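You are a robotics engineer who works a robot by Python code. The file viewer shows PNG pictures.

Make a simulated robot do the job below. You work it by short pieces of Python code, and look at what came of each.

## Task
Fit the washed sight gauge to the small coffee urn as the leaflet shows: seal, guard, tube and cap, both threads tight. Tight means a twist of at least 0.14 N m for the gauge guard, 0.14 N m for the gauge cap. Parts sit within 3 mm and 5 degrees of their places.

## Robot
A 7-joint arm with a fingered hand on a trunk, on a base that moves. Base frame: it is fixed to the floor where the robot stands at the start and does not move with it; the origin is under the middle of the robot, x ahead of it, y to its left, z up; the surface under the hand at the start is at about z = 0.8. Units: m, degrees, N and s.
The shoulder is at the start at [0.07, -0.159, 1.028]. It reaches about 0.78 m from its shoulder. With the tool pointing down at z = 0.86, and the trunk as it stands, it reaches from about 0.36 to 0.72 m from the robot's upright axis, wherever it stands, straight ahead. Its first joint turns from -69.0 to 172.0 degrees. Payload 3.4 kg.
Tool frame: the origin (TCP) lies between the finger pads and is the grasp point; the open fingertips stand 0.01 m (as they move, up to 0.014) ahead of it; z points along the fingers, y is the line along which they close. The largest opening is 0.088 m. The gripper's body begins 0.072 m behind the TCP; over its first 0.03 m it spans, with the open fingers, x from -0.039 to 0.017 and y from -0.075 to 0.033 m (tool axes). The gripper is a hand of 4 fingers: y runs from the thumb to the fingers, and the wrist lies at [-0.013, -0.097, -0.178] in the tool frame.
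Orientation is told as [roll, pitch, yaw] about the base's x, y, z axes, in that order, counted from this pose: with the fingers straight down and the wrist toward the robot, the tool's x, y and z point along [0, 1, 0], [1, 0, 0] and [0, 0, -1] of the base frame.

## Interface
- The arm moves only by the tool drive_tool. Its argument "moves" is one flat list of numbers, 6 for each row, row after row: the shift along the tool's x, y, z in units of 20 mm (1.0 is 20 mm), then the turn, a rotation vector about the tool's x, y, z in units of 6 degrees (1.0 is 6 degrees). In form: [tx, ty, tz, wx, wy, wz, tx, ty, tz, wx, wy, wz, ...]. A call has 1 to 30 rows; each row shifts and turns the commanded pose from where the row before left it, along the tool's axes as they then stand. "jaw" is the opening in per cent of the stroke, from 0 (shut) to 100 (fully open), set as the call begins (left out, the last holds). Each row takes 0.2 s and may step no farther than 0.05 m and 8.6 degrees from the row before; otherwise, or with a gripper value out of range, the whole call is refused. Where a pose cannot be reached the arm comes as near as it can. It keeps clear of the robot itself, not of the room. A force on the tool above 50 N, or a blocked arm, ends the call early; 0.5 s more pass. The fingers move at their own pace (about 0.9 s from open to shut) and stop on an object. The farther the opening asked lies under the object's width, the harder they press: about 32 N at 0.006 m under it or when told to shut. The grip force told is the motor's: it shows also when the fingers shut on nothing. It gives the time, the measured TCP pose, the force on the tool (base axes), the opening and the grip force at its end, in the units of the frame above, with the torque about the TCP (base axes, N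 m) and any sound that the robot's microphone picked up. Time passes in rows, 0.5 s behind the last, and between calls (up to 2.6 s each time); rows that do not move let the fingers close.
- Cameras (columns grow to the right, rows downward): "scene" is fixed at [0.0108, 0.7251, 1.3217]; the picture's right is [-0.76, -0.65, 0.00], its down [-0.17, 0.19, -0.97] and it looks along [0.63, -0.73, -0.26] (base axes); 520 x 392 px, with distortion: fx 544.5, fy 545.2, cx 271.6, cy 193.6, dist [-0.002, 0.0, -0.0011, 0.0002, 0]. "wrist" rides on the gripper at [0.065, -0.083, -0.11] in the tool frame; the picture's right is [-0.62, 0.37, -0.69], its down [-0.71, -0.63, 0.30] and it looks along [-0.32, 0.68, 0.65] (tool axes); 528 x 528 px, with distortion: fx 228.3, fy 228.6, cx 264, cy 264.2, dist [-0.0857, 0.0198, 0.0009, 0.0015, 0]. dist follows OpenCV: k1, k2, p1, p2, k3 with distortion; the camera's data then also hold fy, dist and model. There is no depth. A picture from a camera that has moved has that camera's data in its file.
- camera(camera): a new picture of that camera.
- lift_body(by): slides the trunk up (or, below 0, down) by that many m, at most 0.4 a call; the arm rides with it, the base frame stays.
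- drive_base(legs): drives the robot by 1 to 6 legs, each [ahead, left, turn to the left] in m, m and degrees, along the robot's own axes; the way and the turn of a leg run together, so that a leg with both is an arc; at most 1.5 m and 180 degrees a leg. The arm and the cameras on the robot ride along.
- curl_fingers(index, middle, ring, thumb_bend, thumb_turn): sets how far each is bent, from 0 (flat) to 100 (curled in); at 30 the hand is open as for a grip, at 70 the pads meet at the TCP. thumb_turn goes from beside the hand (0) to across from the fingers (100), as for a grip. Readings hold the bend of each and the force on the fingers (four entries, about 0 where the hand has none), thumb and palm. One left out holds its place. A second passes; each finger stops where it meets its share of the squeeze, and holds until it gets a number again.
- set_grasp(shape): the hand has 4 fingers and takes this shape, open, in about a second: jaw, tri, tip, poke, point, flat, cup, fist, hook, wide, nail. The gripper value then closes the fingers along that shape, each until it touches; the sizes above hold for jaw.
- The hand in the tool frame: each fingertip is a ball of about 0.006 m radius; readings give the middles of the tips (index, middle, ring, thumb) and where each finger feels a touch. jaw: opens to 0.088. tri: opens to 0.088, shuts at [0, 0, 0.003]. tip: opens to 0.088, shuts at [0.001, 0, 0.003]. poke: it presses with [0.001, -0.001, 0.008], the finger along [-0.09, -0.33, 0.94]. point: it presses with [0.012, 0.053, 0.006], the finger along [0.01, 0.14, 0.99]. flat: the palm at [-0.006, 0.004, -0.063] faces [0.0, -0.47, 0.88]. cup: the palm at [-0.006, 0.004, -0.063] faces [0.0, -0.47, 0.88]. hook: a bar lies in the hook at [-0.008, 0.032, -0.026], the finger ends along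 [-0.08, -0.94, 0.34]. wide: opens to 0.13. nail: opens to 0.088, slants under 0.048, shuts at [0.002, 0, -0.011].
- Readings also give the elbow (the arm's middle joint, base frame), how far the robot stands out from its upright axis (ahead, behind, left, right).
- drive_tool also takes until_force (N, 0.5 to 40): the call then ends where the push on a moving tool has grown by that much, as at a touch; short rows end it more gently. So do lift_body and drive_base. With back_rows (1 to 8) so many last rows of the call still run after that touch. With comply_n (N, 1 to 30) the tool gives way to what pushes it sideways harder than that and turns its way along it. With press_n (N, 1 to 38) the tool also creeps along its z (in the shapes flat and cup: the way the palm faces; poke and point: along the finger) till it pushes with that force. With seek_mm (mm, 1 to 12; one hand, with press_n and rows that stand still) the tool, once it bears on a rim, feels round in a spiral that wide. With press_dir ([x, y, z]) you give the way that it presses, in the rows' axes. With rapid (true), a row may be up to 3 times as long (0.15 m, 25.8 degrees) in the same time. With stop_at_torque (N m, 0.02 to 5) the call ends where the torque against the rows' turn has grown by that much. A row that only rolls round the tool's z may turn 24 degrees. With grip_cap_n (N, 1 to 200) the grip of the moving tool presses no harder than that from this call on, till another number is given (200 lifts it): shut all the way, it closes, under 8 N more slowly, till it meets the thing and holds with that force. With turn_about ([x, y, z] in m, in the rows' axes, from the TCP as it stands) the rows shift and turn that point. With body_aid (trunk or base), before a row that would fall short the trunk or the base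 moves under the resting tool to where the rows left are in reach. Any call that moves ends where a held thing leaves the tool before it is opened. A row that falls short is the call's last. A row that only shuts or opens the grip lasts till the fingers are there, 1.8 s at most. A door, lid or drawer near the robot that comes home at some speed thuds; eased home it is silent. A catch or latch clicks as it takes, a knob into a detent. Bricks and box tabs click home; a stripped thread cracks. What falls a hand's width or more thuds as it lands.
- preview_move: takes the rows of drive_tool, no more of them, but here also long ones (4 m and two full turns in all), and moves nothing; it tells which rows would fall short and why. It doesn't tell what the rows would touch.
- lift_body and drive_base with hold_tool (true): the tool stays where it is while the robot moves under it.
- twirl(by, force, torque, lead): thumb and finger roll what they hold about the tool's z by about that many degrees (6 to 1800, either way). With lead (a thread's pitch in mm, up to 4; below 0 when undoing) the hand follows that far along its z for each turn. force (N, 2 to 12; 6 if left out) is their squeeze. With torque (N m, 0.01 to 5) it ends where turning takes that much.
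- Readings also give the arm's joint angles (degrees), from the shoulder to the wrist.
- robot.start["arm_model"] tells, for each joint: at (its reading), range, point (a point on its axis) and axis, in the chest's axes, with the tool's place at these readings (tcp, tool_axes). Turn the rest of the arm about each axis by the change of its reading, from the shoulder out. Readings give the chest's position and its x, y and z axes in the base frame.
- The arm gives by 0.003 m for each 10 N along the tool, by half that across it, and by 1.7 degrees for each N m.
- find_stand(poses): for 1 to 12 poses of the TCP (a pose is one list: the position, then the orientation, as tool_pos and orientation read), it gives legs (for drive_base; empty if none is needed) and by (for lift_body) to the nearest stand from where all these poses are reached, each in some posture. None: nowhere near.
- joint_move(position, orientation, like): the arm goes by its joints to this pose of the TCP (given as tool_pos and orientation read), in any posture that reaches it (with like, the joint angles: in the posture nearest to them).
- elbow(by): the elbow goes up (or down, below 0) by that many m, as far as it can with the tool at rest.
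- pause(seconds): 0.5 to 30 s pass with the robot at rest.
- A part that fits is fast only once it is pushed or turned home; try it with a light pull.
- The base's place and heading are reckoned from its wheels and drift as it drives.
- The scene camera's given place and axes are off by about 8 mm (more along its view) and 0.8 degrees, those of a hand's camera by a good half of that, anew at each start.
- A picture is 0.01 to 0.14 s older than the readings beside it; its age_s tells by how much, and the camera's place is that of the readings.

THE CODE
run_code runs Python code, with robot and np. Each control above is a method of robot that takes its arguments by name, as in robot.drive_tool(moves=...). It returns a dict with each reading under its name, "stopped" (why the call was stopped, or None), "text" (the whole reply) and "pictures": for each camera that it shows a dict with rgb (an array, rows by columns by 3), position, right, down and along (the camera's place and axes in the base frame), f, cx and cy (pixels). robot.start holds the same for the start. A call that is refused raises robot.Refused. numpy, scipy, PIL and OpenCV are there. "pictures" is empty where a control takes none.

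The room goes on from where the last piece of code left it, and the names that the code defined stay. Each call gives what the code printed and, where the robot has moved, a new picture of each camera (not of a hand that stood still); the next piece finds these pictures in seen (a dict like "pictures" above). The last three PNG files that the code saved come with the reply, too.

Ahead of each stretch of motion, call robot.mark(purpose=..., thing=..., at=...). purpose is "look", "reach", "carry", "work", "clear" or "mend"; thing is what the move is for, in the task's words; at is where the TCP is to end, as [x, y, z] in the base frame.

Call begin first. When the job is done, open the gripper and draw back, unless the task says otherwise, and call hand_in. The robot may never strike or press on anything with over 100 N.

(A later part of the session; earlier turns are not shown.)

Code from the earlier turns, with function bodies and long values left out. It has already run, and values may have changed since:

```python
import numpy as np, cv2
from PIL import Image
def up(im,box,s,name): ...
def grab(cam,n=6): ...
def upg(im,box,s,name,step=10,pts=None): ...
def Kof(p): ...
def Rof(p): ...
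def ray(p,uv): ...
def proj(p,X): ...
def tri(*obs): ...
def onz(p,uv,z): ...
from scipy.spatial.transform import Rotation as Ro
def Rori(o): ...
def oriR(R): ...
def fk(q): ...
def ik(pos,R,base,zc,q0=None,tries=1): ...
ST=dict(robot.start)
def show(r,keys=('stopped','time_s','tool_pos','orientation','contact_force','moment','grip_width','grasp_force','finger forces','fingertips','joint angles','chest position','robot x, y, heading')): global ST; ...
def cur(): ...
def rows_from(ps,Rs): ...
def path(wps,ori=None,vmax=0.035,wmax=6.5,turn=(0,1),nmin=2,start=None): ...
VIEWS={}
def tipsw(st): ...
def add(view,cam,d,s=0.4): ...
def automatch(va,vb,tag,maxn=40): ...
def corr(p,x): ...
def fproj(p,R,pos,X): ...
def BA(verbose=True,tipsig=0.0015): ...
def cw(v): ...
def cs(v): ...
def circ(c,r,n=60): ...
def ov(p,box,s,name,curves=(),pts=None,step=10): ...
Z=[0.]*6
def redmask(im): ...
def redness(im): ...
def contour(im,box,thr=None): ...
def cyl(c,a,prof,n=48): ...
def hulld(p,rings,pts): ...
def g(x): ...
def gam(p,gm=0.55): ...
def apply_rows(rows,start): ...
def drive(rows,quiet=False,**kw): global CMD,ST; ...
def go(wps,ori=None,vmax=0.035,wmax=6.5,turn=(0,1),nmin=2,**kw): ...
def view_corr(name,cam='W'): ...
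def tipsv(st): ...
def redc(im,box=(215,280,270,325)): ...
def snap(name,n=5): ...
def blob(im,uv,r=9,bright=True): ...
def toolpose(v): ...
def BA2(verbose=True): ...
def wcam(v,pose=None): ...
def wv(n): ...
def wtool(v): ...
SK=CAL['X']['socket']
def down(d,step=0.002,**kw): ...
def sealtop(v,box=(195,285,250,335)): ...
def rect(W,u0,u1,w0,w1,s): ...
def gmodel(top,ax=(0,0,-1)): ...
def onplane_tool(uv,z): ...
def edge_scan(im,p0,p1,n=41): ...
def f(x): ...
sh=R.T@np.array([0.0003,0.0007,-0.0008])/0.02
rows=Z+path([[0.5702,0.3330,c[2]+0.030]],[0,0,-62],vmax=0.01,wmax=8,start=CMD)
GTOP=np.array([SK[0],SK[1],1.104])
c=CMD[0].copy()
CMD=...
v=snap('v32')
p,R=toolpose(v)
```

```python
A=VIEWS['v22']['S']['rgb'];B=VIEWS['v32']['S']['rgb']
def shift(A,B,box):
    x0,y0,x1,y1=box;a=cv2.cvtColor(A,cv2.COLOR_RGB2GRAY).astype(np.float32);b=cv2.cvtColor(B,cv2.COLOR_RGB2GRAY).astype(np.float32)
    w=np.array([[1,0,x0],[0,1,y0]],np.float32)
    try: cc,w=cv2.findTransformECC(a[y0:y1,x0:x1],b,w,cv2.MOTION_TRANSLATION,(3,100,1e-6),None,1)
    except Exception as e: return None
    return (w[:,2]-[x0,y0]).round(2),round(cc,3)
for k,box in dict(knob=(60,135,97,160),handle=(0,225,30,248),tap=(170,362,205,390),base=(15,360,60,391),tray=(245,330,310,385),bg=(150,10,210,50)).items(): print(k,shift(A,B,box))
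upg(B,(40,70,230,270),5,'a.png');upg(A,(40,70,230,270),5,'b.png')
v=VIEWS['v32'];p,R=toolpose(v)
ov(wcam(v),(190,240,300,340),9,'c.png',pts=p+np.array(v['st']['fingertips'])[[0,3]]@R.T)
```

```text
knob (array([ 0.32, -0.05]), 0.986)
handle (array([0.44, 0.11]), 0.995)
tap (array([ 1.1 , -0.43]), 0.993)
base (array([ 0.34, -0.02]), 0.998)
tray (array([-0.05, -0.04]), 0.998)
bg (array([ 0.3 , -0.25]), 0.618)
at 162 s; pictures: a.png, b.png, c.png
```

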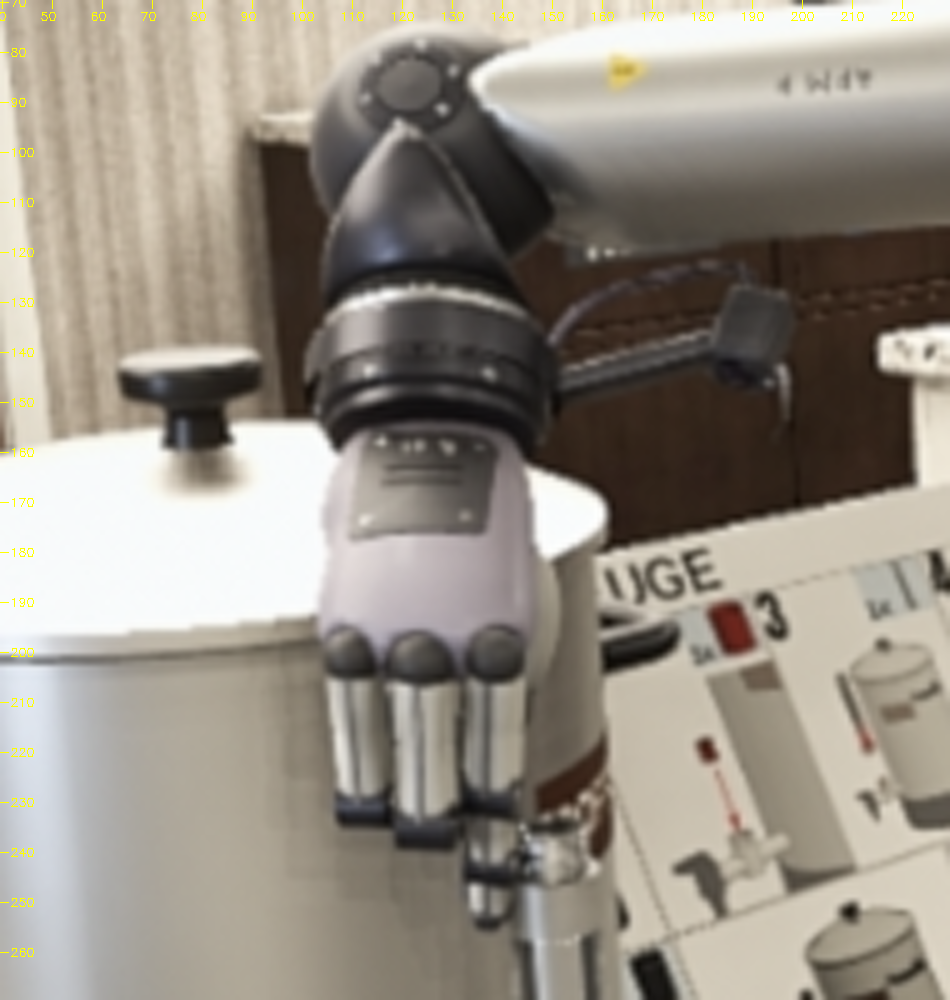

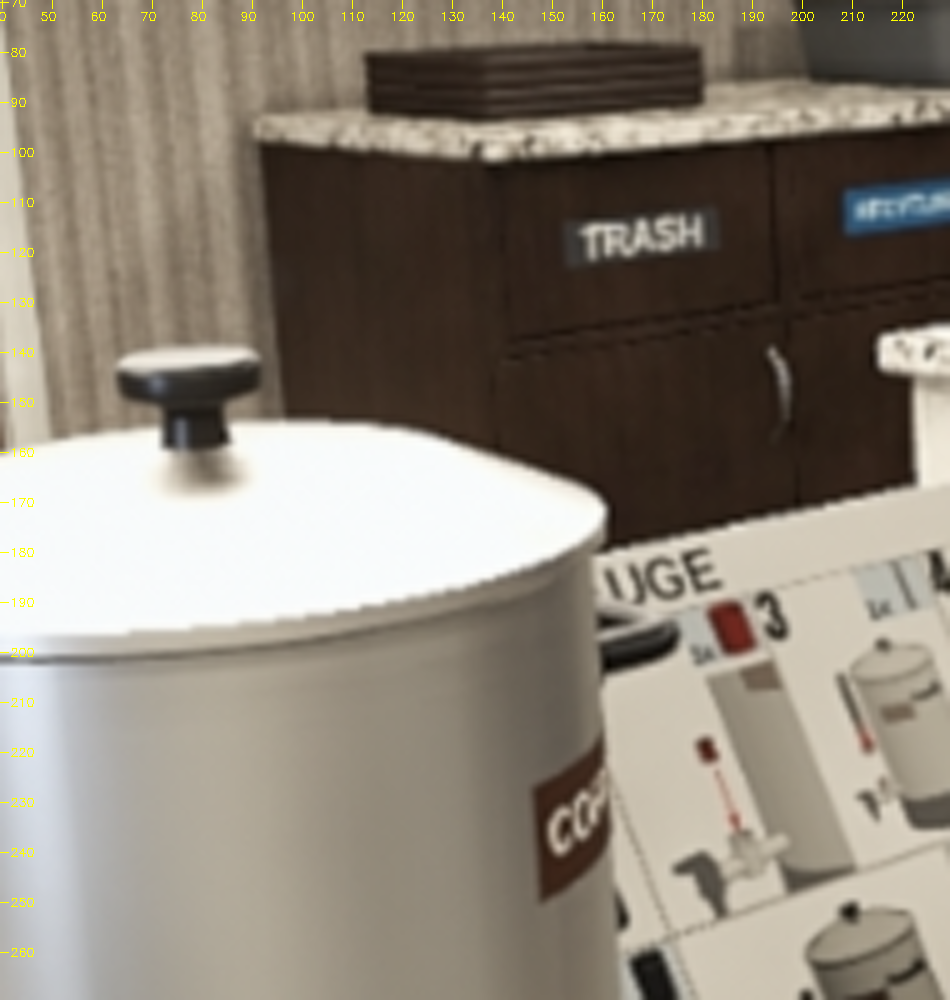

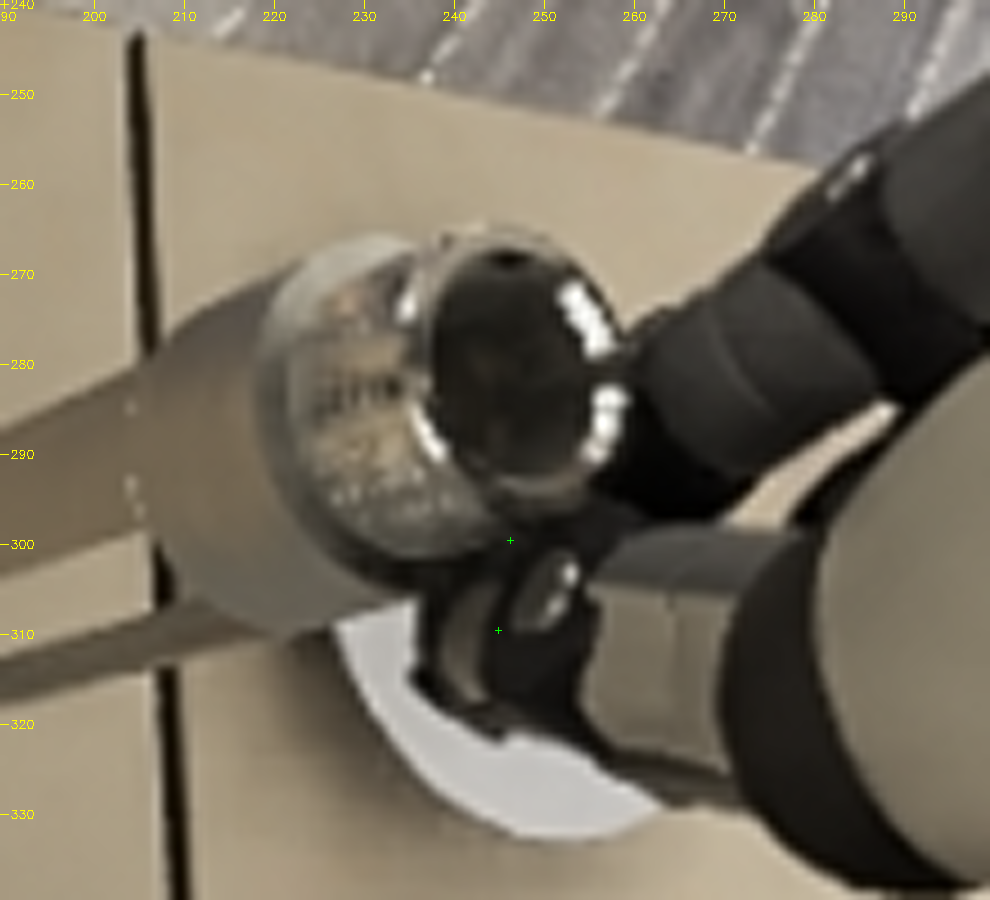

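```python
robot.mark(purpose='mend',thing='gauge guard',at=[0.568,0.331,1.122])
c=CMD[0].copy();R=CMD[1]
rows=path([c+[0.0012,0.0015,0.004],c+[0.001,0.0015,0.036]],None,vmax=0.012,start=CMD)
s1=apply_rows(rows,CMD)
rows2=path([[0.568,0.338,1.15],[0.55,0.332,1.15],[0.5685,0.331,1.122]],[0,0,-62],wmax=8.3,start=s1,turn=(0,1))
print(len(rows)//6,len(rows2)//6)
# even turn over the rows
N=22;P=np.array([s1[0],[0.568,0.338,1.155],[0.548,0.332,1.155],[0.5685,0.331,1.122]]);u=np.linspace(0,1,N+1)[:,None]
ps=(1-u)**3*P[0]+3*(1-u)**2*u*P[1]+3*(1-u)*u**2*P[2]+u**3*P[3]
w=np.r_[0.3,0.7,np.ones(N-4),0.7,0.3];g=np.r_[0,np.cumsum(w)]/w.sum();rv=Ro.from_matrix(s1[1].T@Rori([0,0,-62])).as_rotvec();print(np.degrees(rv))
rows2=rows_from(ps,[s1[1]@Ro.from_rotvec(rv*x).as_matrix() for x in g])
print(robot.preview_move(moves=rows+rows2)['text'])
drive(rows+rows2,grip_cap_n=5)
if ST['stopped'] is None: show(robot.set_grasp(shape='tri'))
v=snap('v33');p,R=toolpose(v);print(p)
GTOP=np.array([0.568,0.3308,1.1])
ov(wcam(v),(122,265,295,365),6,'a.png',gmodel(GTOP)[:4])
ov(cs(v),(120,190,185,260),12,'b.png',gmodel(GTOP)[:4])
ov(cs(v),(130,315,185,385),14,'c.png')
```

```text
6 22
[  -0.5654   -0.7665 -160.2959]
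would fall short: row 14, 15 (row 14: joint 5, 6 at its end (1 is at the shoulder); short by 0.001 m and 8.0 degrees; another posture of the arm reaches the last pose; with body_aid the robot looks for a place from which the rows are in reach)
fingertips at the last pose, as now bent (base frame): [[0.57, 0.326, 1.116], [0.559, 0.33, 1.16], [0.545, 0.326, 1.167], [0.565, 0.332, 1.118]]
stopped None
time_s 165.7
tool_pos [0.5659, 0.3385, 1.142]
orientation [-0.2, 0.9, -174.4]
contact_force [-0.2, 0.0, 0.1]
moment [-0.02, 0.06, 0.01]
grip_width 0.0001
grasp_force 4.8
finger forces [0.0, 0.0, 0.0, 0.0, 0.0, 0.0]
fingertips [[0.0021, 0.0023, 0.0028], [-0.0074, -0.0022, -0.0477], [-0.0212, -0.0039, -0.0533], [-0.004, 0.0017, 0.0009]]
joint angles [120.9, -5.9, 45.6, 45.5, 163.7, 115.5, 33.1]
chest position [0.0925, 0.3148, 1.2007]
robot x, y, heading [0.0938, 0.3156, -0.2]
cmd [0.5685 0.331  1.122 ] [  0.   0. -62.] err mm [-2.6  7.5 20. ]
stopped None
time_s 166.6
tool_pos [0.5658, 0.3384, 1.1419]
orientation [-0.2, 0.9, -174.4]
contact_force [-0.3, -0.4, -0.3]
moment [0.03, -0.03, 0.01]
grip_width 0.0815
grasp_force 0.0
finger forces [0.0, 0.0, 0.0, 0.1, 0.7, 0.0]
fingertips [[0.0055, 0.0448, 0.0042], [-0.0074, 0.0467, 0.0037], [-0.0211, -0.0063, -0.0467], [-0.0006, -0.046, 0.0025]]
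joint angles [120.9, -5.9, 45.7, 45.5, 163.6, 115.5, 33.2]
chest position [0.0924, 0.3146, 1.2007]
robot x, y, heading [0.0938, 0.3157, -0.2]
[0.5654 0.3377 1.1416]
at 167 s; pictures: scene, wrist, a.png, b.png, c.png
```

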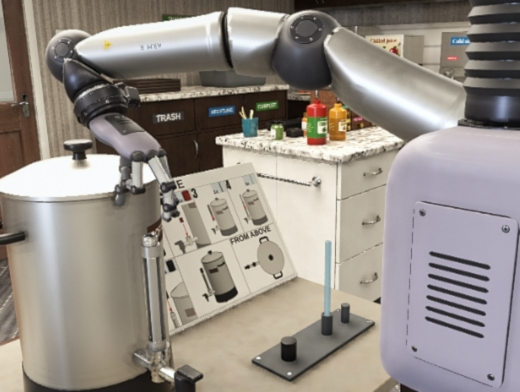

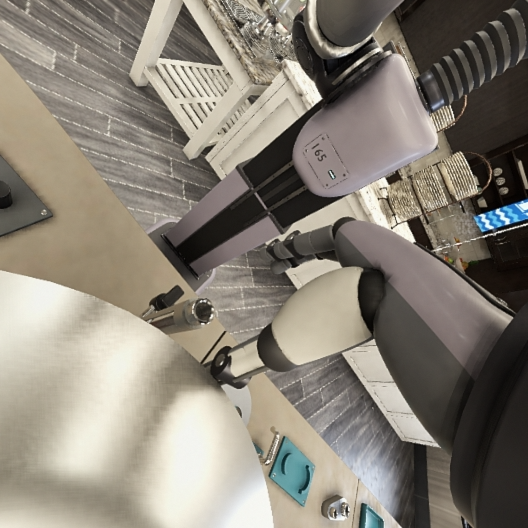

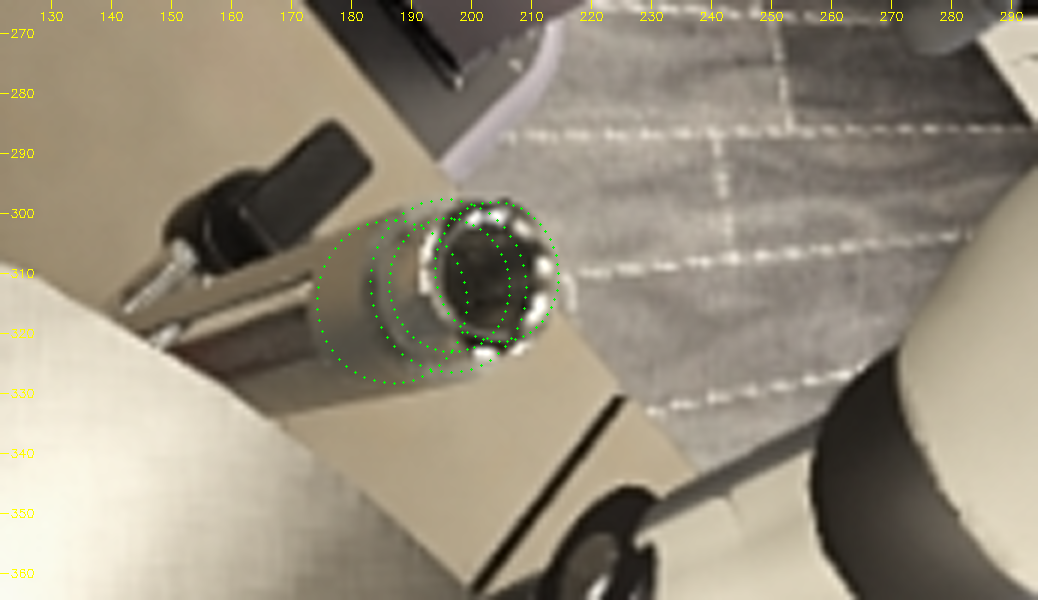

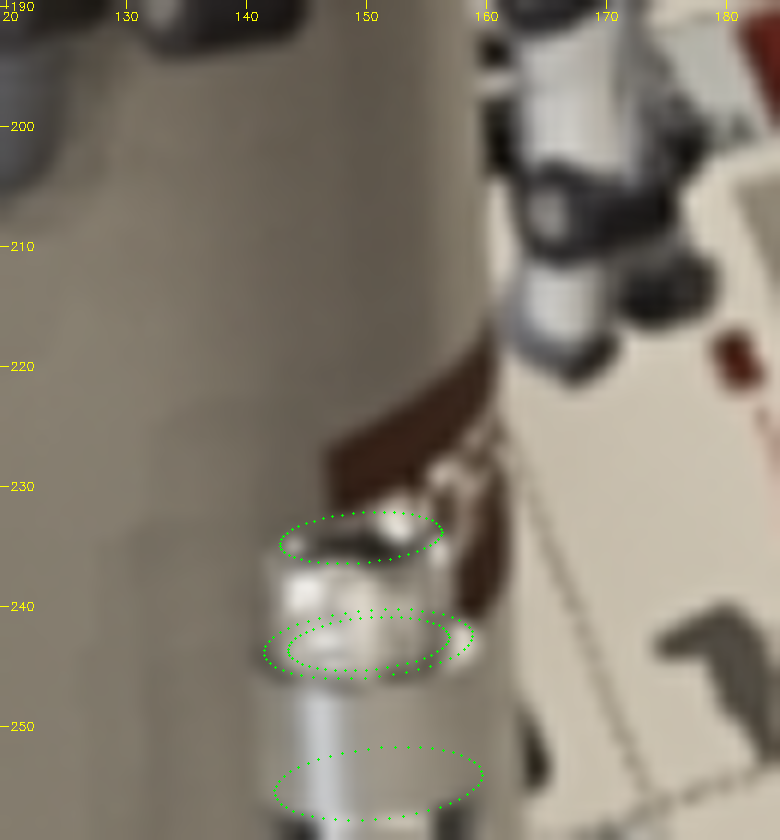

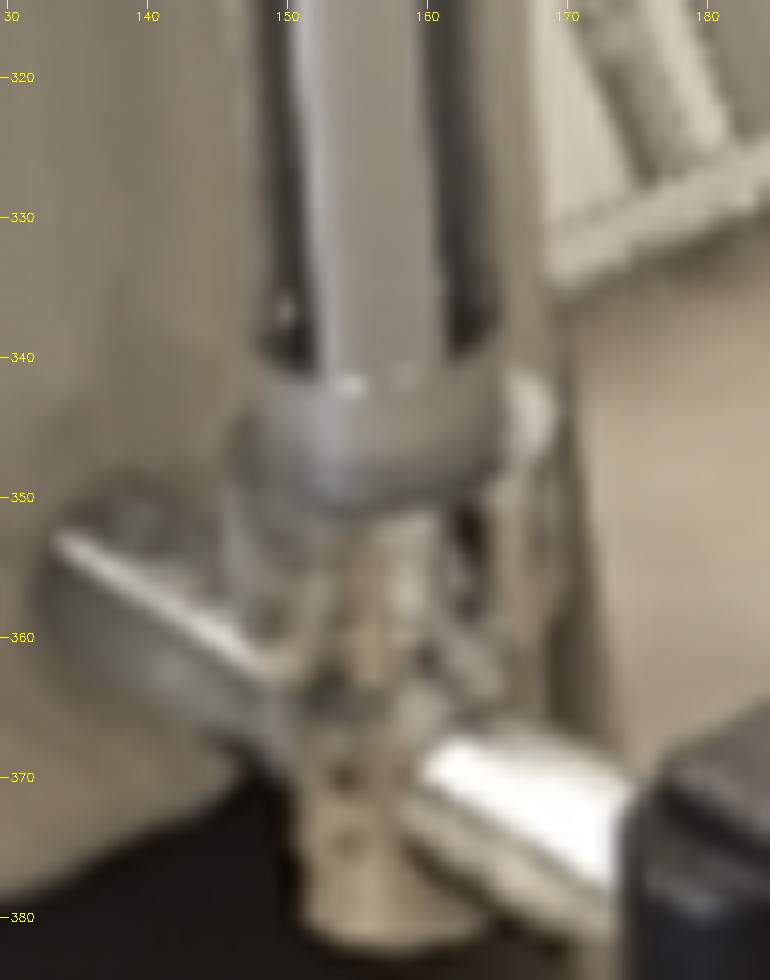

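```python
print(robot.preview_move(moves=Z)['text']);print(tipsw(ST))
CMD=list(cur())
def swing(P,ori,N,start):
    from math import comb
    P=np.array([start[0]]+list(P),float);n=len(P)-1;u=np.linspace(0,1,N+1)[:,None];u=0.5*u+0.5*(3*u**2-2*u**3)
    ps=sum(comb(n,i)*(1-u)**(n-i)*u**i*P[i] for i in range(n+1))
    w=np.r_[0.3,0.7,np.ones(N-4),0.7,0.3];g=np.r_[0,np.cumsum(w)]/w.sum();rv=Ro.from_matrix(start[1].T@Rori(ori)).as_rotvec()
    return rows_from(ps,[start[1]@Ro.from_rotvec(rv*x).as_matrix() for x in g])
for P in ([[0.53,0.325,1.135],[0.54,0.325,1.13],[0.568,0.331,1.122]],[[0.50,0.31,1.135],[0.53,0.32,1.13],[0.568,0.331,1.122]]):
    rows=swing(P,[0,0,-62],16,CMD);print(robot.preview_move(moves=rows)['text'])
```

```text
every row is in reach
fingertips at the last pose, as now bent (base frame): [[0.519, 0.326, 1.137], [0.517, 0.34, 1.136], [0.569, 0.359, 1.188], [0.612, 0.343, 1.14]]
[[0.5218 0.3286 1.137 ]
 [0.5187 0.3412 1.1375]
 [0.5693 0.3598 1.1888]
 [0.6116 0.3435 1.1401]]
every row is in reach
fingertips at the last pose, as now bent (base frame): [[0.596, 0.291, 1.118], [0.584, 0.285, 1.117], [0.546, 0.326, 1.168], [0.546, 0.372, 1.119]]
every row is in reach
fingertips at the last pose, as now bent (base frame): [[0.597, 0.291, 1.118], [0.584, 0.285, 1.117], [0.547, 0.326, 1.168], [0.546, 0.372, 1.119]]
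at 167 s; pictures: scene, wrist
```

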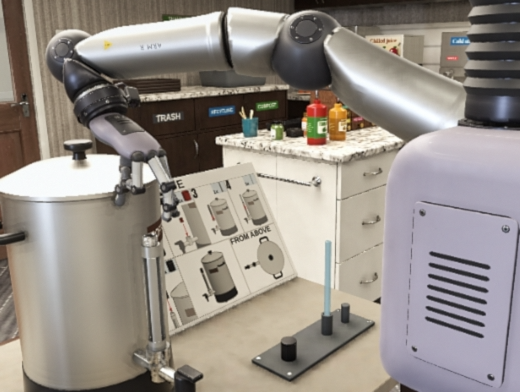

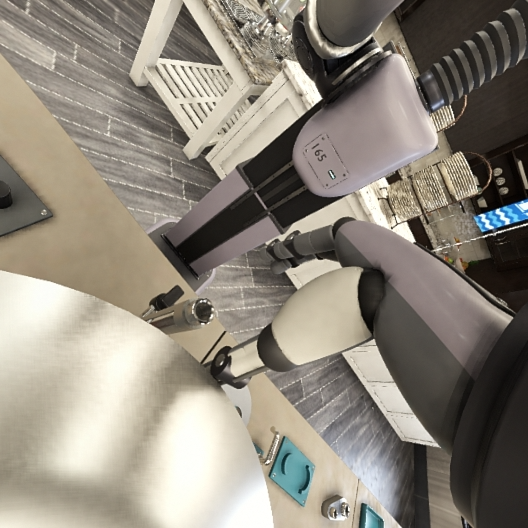

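```python
rows=swing([[0.53,0.325,1.138],[0.54,0.325,1.132],[0.568,0.331,1.122]],[0,0,-62],16,CMD)
drive(rows,jaw=42)
v=snap('v34');p,R=toolpose(v);print(p,oriR(R))
ov(wcam(v),(122,265,295,365),6,'a.png',gmodel(GTOP)[:4])
ov(cs(v),(120,190,185,260),12,'b.png',gmodel(GTOP)[:4])
A=VIEWS['v22']['S']['rgb'];B=v['S']['rgb']
for k,box in dict(knob=(60,135,97,160),handle=(0,225,30,248),tap=(170,362,205,390),base=(15,360,60,391),tray=(245,330,310,385)).items(): print(k,shift(A,B,box))
```

```text
stopped None
time_s 170.3
tool_pos [0.5676, 0.3299, 1.1214]
orientation [-0.1, 0.2, -62.1]
contact_force [0.1, 0.7, -0.3]
moment [0.0, -0.03, 0.03]
grip_width 0.0371
grasp_force 0.0
finger forces [0.1, 0.0, 0.0, 0.0, 0.0, 0.1]
fingertips [[0.007, 0.0238, 0.0031], [-0.0077, 0.0245, 0.0025], [-0.0215, -0.0061, -0.0461], [-0.0006, -0.0246, 0.0015]]
joint angles [135.0, 2.0, 56.1, 90.6, 110.3, 91.1, -48.7]
chest position [0.0928, 0.3147, 1.2042]
robot x, y, heading [0.0938, 0.3157, -0.2]
cmd [0.568 0.331 1.122] [  0.   0. -62.] err mm [-0.4 -1.1 -0.6]
[0.5677 0.3295 1.1217] [ -0.1281   0.1283 -62.0707]
knob (array([0.2 , 0.34]), 0.885)
handle (array([0.21, 0.06]), 0.986)
tap (array([ 1.15, -0.41]), 0.993)
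base (array([ 0.31, -0.  ]), 0.998)
tray (array([ 0.  , -0.05]), 0.999)
at 170 s; pictures: scene, wrist, a.png, b.png
```

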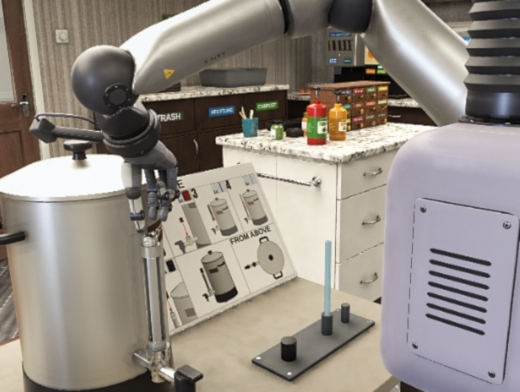

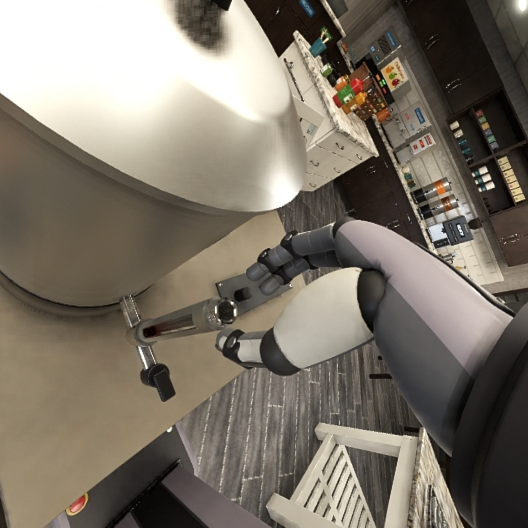

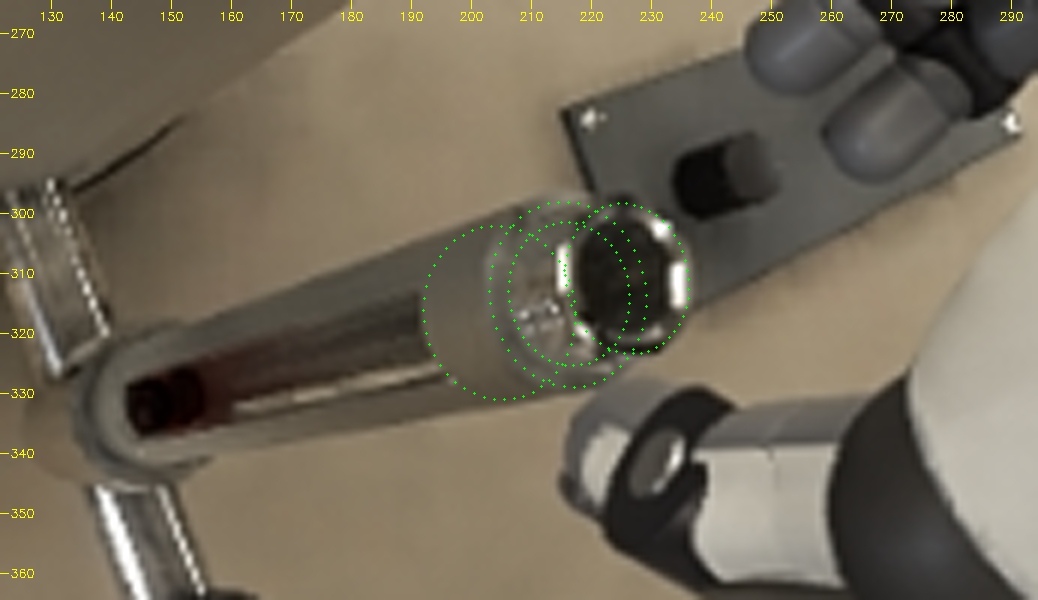

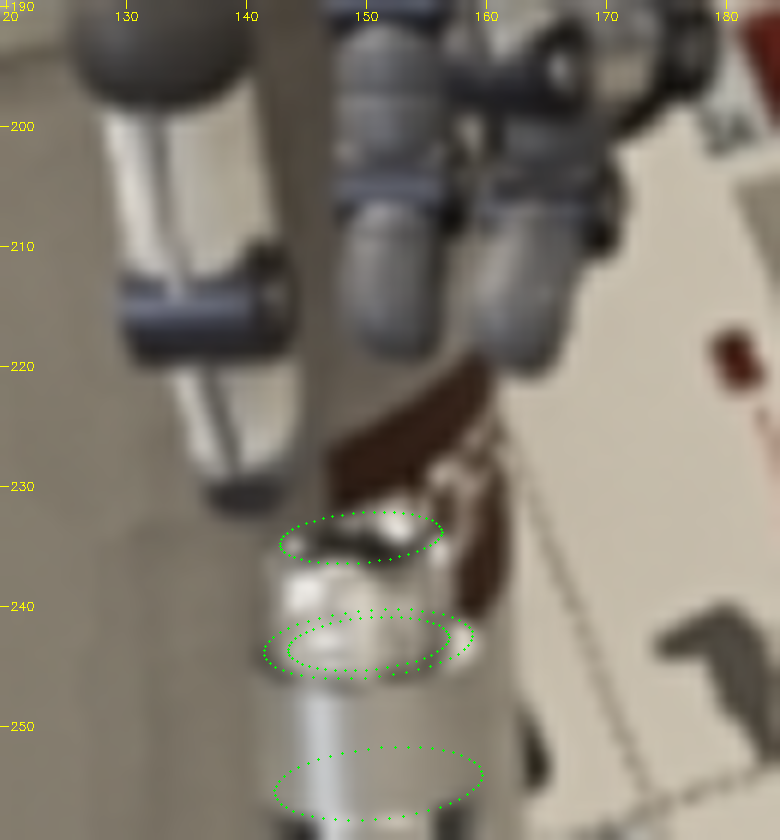

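```python
robot.mark(purpose='work',thing='gauge guard',at=[0.5685,0.331,1.083])
c=CMD[0].copy()
go([c+[0.0007,0.0014,-0.015],c+[0.0007,0.0014,-0.0385]],None,vmax=0.01)
drive(Z*2,jaw=0,grip_cap_n=20)
v0_=snap('v35');m0=ST['moment']
drive([0,0,0,0,0,2.0/6]*15+Z*2,stop_at_torque=0.2,turn_about=[-0.0005,0,0])
print(ST['text'])
v=snap('v36')
a_=[cv2.resize(x['W']['rgb'][255:355,122:300],None,fx=5,fy=5,interpolation=cv2.INTER_CUBIC) for x in (v0_,v)];Image.fromarray(np.vstack(a_)).save('a.png')
a_=[cv2.resize(x['S']['rgb'][200:385,125:185],None,fx=6,fy=6,interpolation=cv2.INTER_CUBIC) for x in (v0_,v)];Image.fromarray(np.hstack(a_)).save('b.png')
```

```text
stopped None
time_s 172.2
tool_pos [0.5685, 0.3305, 1.0813]
orientation [0.0, 0.2, -62.1]
contact_force [0.5, -0.4, 0.0]
moment [0.03, 0.0, 0.0]
grip_width 0.0371
grasp_force 0.1
finger forces [0.0, 0.0, 0.0, 0.0, 0.1, 0.1]
fingertips [[0.007, 0.0238, 0.0031], [-0.0077, 0.0245, 0.0025], [-0.0215, -0.0061, -0.0461], [-0.0006, -0.0246, 0.0015]]
joint angles [131.5, 0.6, 54.0, 92.3, 108.1, 87.6, -44.7]
chest position [0.0927, 0.3148, 1.2042]
robot x, y, heading [0.0938, 0.3157, -0.2]
cmd [0.5687 0.3324 1.0835] [  0.   0. -62.] err mm [-0.2 -1.9 -2.2]
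stopped None
time_s 173.9
tool_pos [0.569, 0.3306, 1.0809]
orientation [-0.1, 0.1, -62.1]
contact_force [1.0, 0.2, 0.2]
moment [0.02, 0.0, 0.01]
grip_width 0.0171
grasp_force 17.8
finger forces [7.8, 7.6, 0.1, 0.1, 13.1, 0.1]
fingertips [[0.0071, 0.013, 0.0031], [-0.0057, 0.0148, 0.0032], [-0.021, -0.0065, -0.0492], [-0.001, -0.0152, 0.0017]]
joint angles [131.4, 0.6, 54.0, 92.3, 108.0, 87.5, -44.7]
chest position [0.0929, 0.3147, 1.2042]
robot x, y, heading [0.0938, 0.3157, -0.2]
cmd [0.5687 0.3324 1.0835] [  0.   0. -62.] err mm [ 0.3 -1.8 -2.6]
stopped None
time_s 178.8
tool_pos [0.5715, 0.3247, 1.0812]
orientation [-0.2, -0.3, -92.3]
contact_force [3.6, -10.3, 0.5]
moment [-0.05, 0.0, -0.01]
grip_width 0.0039
grasp_force 19.8
finger forces [0.0, 9.0, 0.0, 0.0, 16.5, 0.0]
fingertips [[0.0068, 0.0055, 0.0027], [-0.0083, 0.0061, 0.003], [-0.022, -0.0043, -0.0555], [0.0118, 0.0034, -0.0032]]
joint angles [126.1, -5.3, 51.4, 75.8, 121.4, 100.3, -28.4]
chest position [0.093, 0.3116, 1.204]
robot x, y, heading [0.0938, 0.3156, -0.2]
cmd [0.5687 0.3324 1.0835] [  0.   0. -92.] err mm [ 2.8 -7.7 -2.3]
time_s: 178.8
tool_pos: [0.5715, 0.3247, 1.0812]
orientation: [-0.2, -0.3, -92.3]
contact_force: [3.6, -10.3, 0.5]
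mean force: [4.25, -10.79, 0.08]
moment: [-0.05, 0.0, -0.01]
grip_width: 0.0039
grasp_force: 19.8
shape: tri
bend: [71.0, 70.0, 100.0, 72.0, 96.0]
finger forces: [0.0, 9.0, 0.0, 0.0, 16.5, 0.0]
fingertips: [[0.0068, 0.0055, 0.0027], [-0.0083, 0.0061, 0.003], [-0.022, -0.0043, -0.0555], [0.0118, 0.0034, -0.0032]]
touch: [-, [-0.006, 0.0043, 0.0025], -, [0.008, 0.0014, 0.0031]]
joint angles: [126.1, -5.3, 51.4, 75.8, 121.4, 100.3, -28.4]
elbow: [0.3974, 0.2045, 1.3536]
joints allow a turn about the tool's z of: [230.0, -150.0]
trunk travel left (down, up): [-0.826, 0.014]
robot x, y, heading: [0.0938, 0.3156, -0.2]
stands out: [0.569, 0.236, 0.254, 0.254]
chest position: [0.093, 0.3116, 1.204]
chest axes: [[1.0, -0.0039, -0.0018], [0.0039, 1.0, 0.0033], [0.0018, -0.0033, 1.0]]
at 179 s; pictures: scene, wrist, a.png, b.png
```

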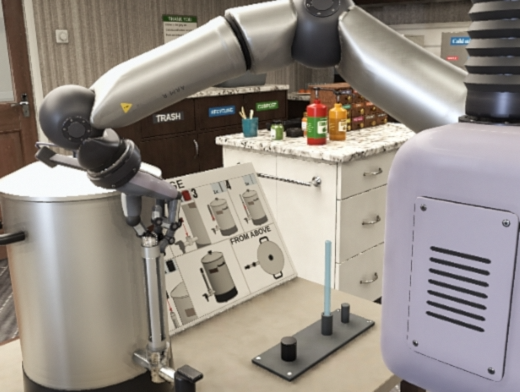

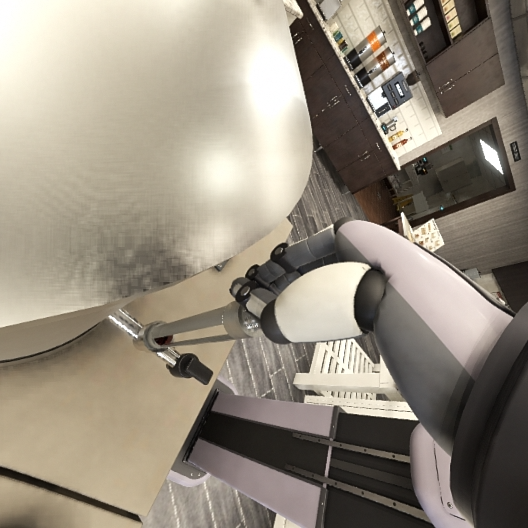

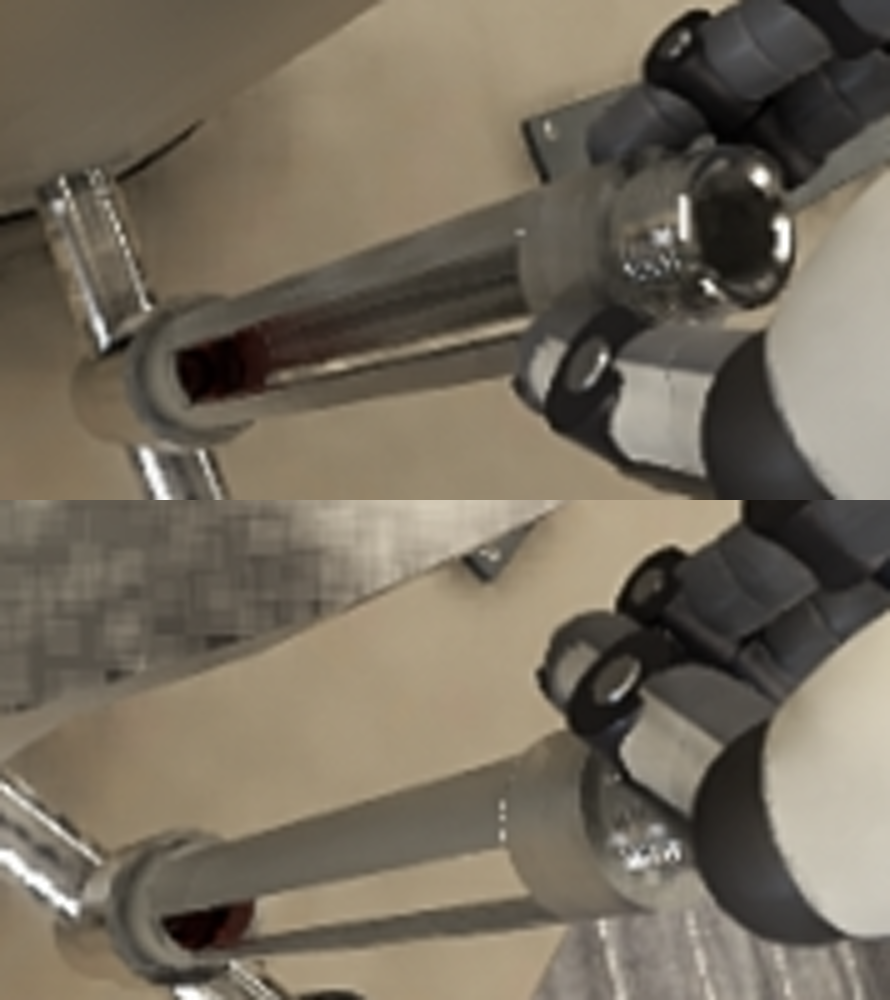

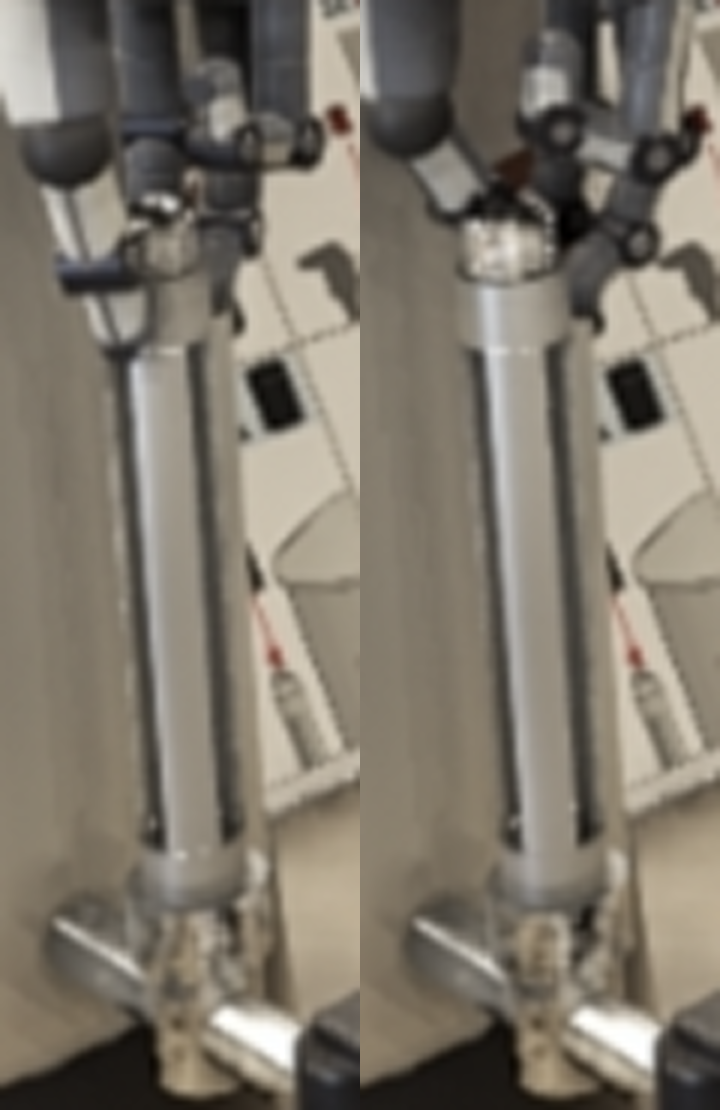

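```python
robot.mark(purpose='mend',thing='gauge guard',at=[0.5685,0.331,1.083])
drive(Z*2,jaw=45)
if max(ST['finger forces'])<1:
    go([CMD[0]],[0,0,-62],wmax=8)
v=snap('v37');p,R=toolpose(v);print(p)
ov(wcam(v),(122,255,300,355),6,'a.png',gmodel(GTOP)[:4])
A=VIEWS['v34']['S']['rgb'];B=v['S']['rgb']
for k,box in dict(handle=(0,225,30,248),tap=(170,362,205,390),base=(15,360,60,391),guard=(143,300,168,345)).items(): print(k,shift(A,B,box))
a_=[cv2.resize(x['S']['rgb'][200:385,125:185],None,fx=6,fy=6,interpolation=cv2.INTER_CUBIC) for x in (VIEWS['v34'],v)];Image.fromarray(np.hstack(a_)).save('b.png')
```

```text
stopped None
time_s 180.9
tool_pos [0.571, 0.3273, 1.0825]
orientation [-0.2, -0.3, -92.3]
contact_force [0.1, 1.0, -0.4]
moment [0.01, 0.02, -0.02]
grip_width 0.0398
grasp_force 0.0
finger forces [0.1, 0.0, 0.0, 0.1, 0.1, 0.1]
fingertips [[0.0068, 0.0261, 0.0028], [-0.0065, 0.0256, 0.0028], [-0.0211, -0.006, -0.0461], [0.0003, -0.0268, 0.0037]]
joint angles [126.1, -5.2, 51.4, 75.8, 121.4, 100.2, -28.5]
chest position [0.0917, 0.3154, 1.2038]
robot x, y, heading [0.0938, 0.3157, -0.2]
cmd [0.5687 0.3324 1.0835] [  0.   0. -92.] err mm [ 2.3 -5.1 -1. ]
stopped None
time_s 182.5
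tool_pos [0.5688, 0.3323, 1.0822]
orientation [-0.2, 0.0, -62.0]
contact_force [-0.4, -0.6, 0.0]
moment [0.0, 0.01, 0.0]
grip_width 0.0398
grasp_force 0.1
finger forces [0.0, 0.1, 0.0, 0.0, 0.0, 0.0]
fingertips [[0.0068, 0.0261, 0.0028], [-0.0065, 0.0256, 0.0028], [-0.0211, -0.006, -0.0461], [-0.0003, -0.026, 0.0031]]
joint angles [130.9, 0.7, 54.6, 92.1, 107.5, 88.3, -44.6]
chest position [0.0917, 0.3151, 1.2038]
robot x, y, heading [0.0938, 0.3157, -0.2]
cmd [0.5687 0.3324 1.0835] [  0.   0. -62.] err mm [ 0.1 -0.1 -1.3]
[0.5692 0.3318 1.0823]
handle (array([ 0.26, -0.33]), 0.99)
tap (array([-1.92,  2.09]), 0.97)
base (array([1.16, 0.13]), 0.996)
guard (array([-1.61,  0.91]), 0.927)
at 182 s; pictures: scene, wrist, a.png, b.png
```

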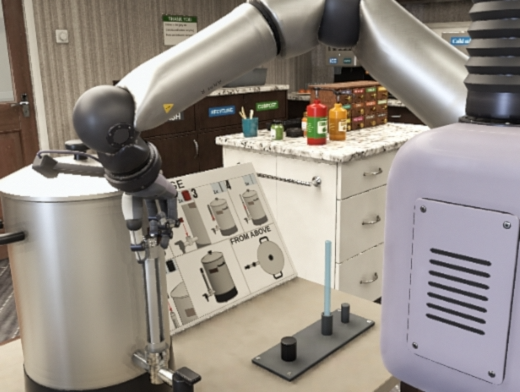

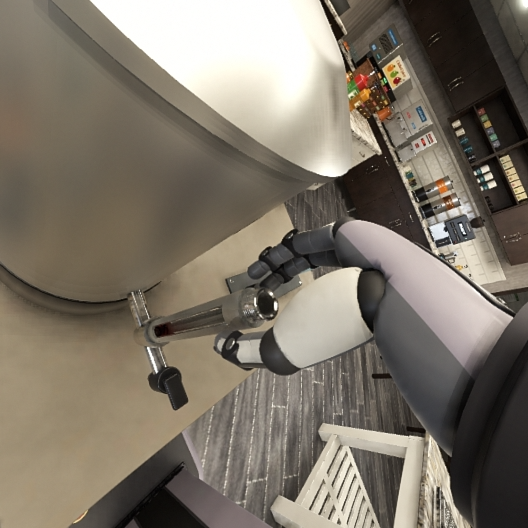

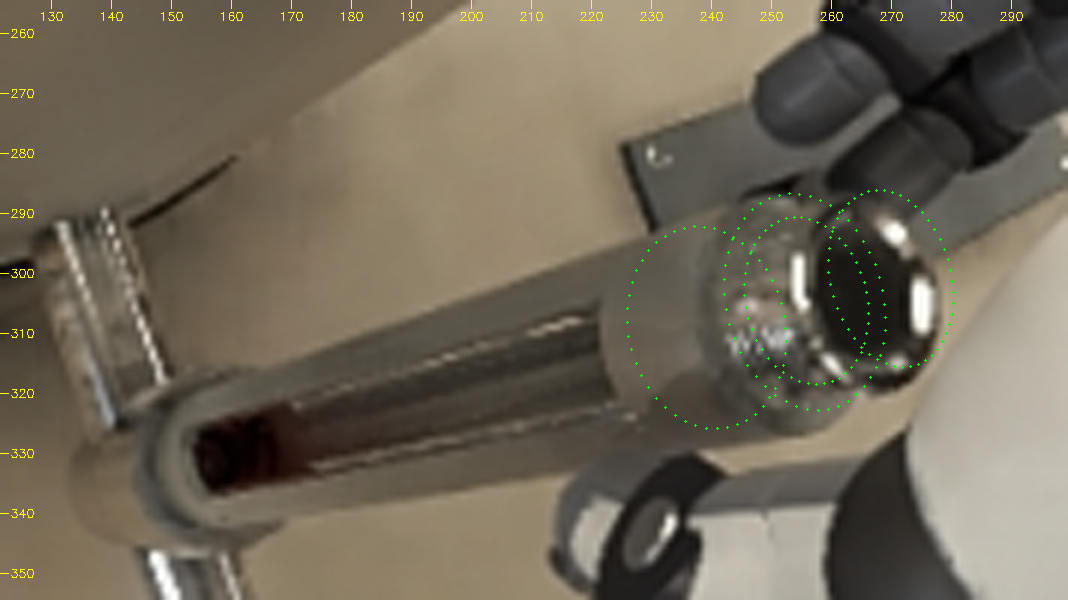

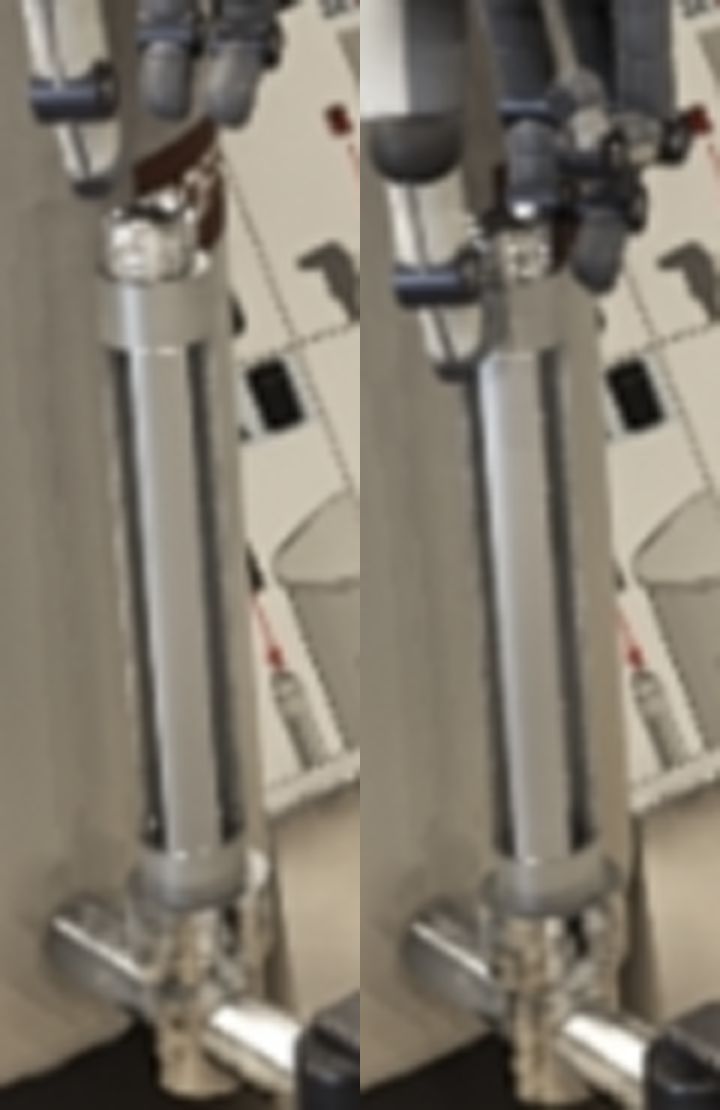

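```python
robot.mark(purpose='work',thing='gauge guard',at=[0.5682,0.335,1.083])
WT=wtool(v);tT=onz(WT,(266,303.7),-(1.100-p[2]));print('guard top in tool',tT)
GTOP=p+R@tT;print(GTOP)
drive([(tT[0]+0.0003)/0.02,(tT[1]+0.0003)/0.02,0,0,0,0],jaw=0,grip_cap_n=12,quiet=True)
def axis_torque(r):
    p,R=cur();t=np.array(r['fingertips']);c=R@np.array([(t[0,0]+t[1,0])/4+t[3,0]/2,((t[0,1]+t[1,1])/2+t[3,1])/2+0.001,0])
    return r['moment'][2]-np.cross(c,r['contact_force'])[2]
def rep(r,tag=''):
    print(tag,r['time_s'],'yaw',r['orientation'][2],'pos',r['tool_pos'],'F',r['contact_force'],'Mz',r['moment'][2],'ff',r['finger forces'][:2],r['finger forces'][4],'tips',(np.array(r['fingertips'])[[0,1,3]]*1e3).round(1).tolist(),r['stopped'])
rep(ST,'grip')
vA=snap('v38')
for i in range(6):
    r=drive([0,0,0,0,0,3/6],quiet=True,stop_at_torque=0.2);rep(r,i)
    if r['stopped'] or r['moment'][2]>0.19 or np.hypot(*r['contact_force'][:2])>5 or abs(r['fingertips'][3][0])>0.007: break
v=snap('v39')
a_=[cv2.resize(x['W']['rgb'][255:355,122:300],None,fx=5,fy=5,interpolation=cv2.INTER_CUBIC) for x in (vA,v)];Image.fromarray(np.vstack(a_)).save('a.png')
a_=[cv2.resize(x['S']['rgb'][200:385,125:185],None,fx=6,fy=6,interpolation=cv2.INTER_CUBIC) for x in (vA,v)];Image.fromarray(np.hstack(a_)).save('b.png')
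```

```text
guard top in tool [ 0.0003 -0.0035 -0.0177]
[0.5678 0.3351 1.1   ]
grip 183.2 yaw -62.0 pos [0.5678, 0.3355, 1.0828] F [0.3, -0.9, 0.3] Mz -0.01 ff [0.1, 0.0] 0.1 tips [[6.6, 16.0, 3.9], [-6.3, 17.1, 2.3], [0.0, -18.9, 2.7]] None
0 184.8 yaw -64.7 pos [0.5679, 0.3356, 1.0825] F [0.5, 1.4, -0.6] Mz 0.06 ff [6.5, 5.6] 11.4 tips [[7.8, 13.0, 3.5], [-8.1, 14.3, 3.2], [-1.7, -15.8, 2.4]] None
1 185.4 yaw -67.4 pos [0.568, 0.3356, 1.0827] F [1.1, 0.8, -1.0] Mz 0.09 ff [7.0, 5.8] 11.8 tips [[8.0, 11.9, 3.6], [-8.1, 14.3, 3.2], [-1.5, -15.6, 3.0]] None
2 185.9 yaw -70.6 pos [0.5684, 0.335, 1.0816] F [1.6, 0.9, 0.6] Mz 0.07 ff [6.6, 6.4] 10.5 tips [[8.0, 11.9, 3.6], [-7.0, 13.4, 4.3], [0.0, -15.8, 3.5]] None
3 186.7 yaw -73.5 pos [0.5686, 0.3347, 1.0815] F [4.1, 0.9, 0.2] Mz 0.07 ff [7.2, 6.3] 10.6 tips [[8.0, 11.9, 3.6], [-7.0, 13.4, 4.3], [0.0, -15.8, 3.5]] None
4 187.3 yaw -76.4 pos [0.5687, 0.3349, 1.0814] F [4.7, 0.8, 0.3] Mz 0.13 ff [7.9, 7.0] 10.6 tips [[8.0, 11.9, 3.6], [-7.4, 14.3, 4.4], [0.5, -15.2, 3.0]] None
5 187.8 yaw -79.3 pos [0.5687, 0.3348, 1.0816] F [5.6, 1.0, 0.6] Mz 0.18 ff [8.8, 6.5] 11.3 tips [[8.0, 11.9, 3.6], [-6.8, 15.3, 4.4], [0.5, -15.2, 3.0]] None
at 188 s; pictures: scene, wrist, a.png, b.png
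```

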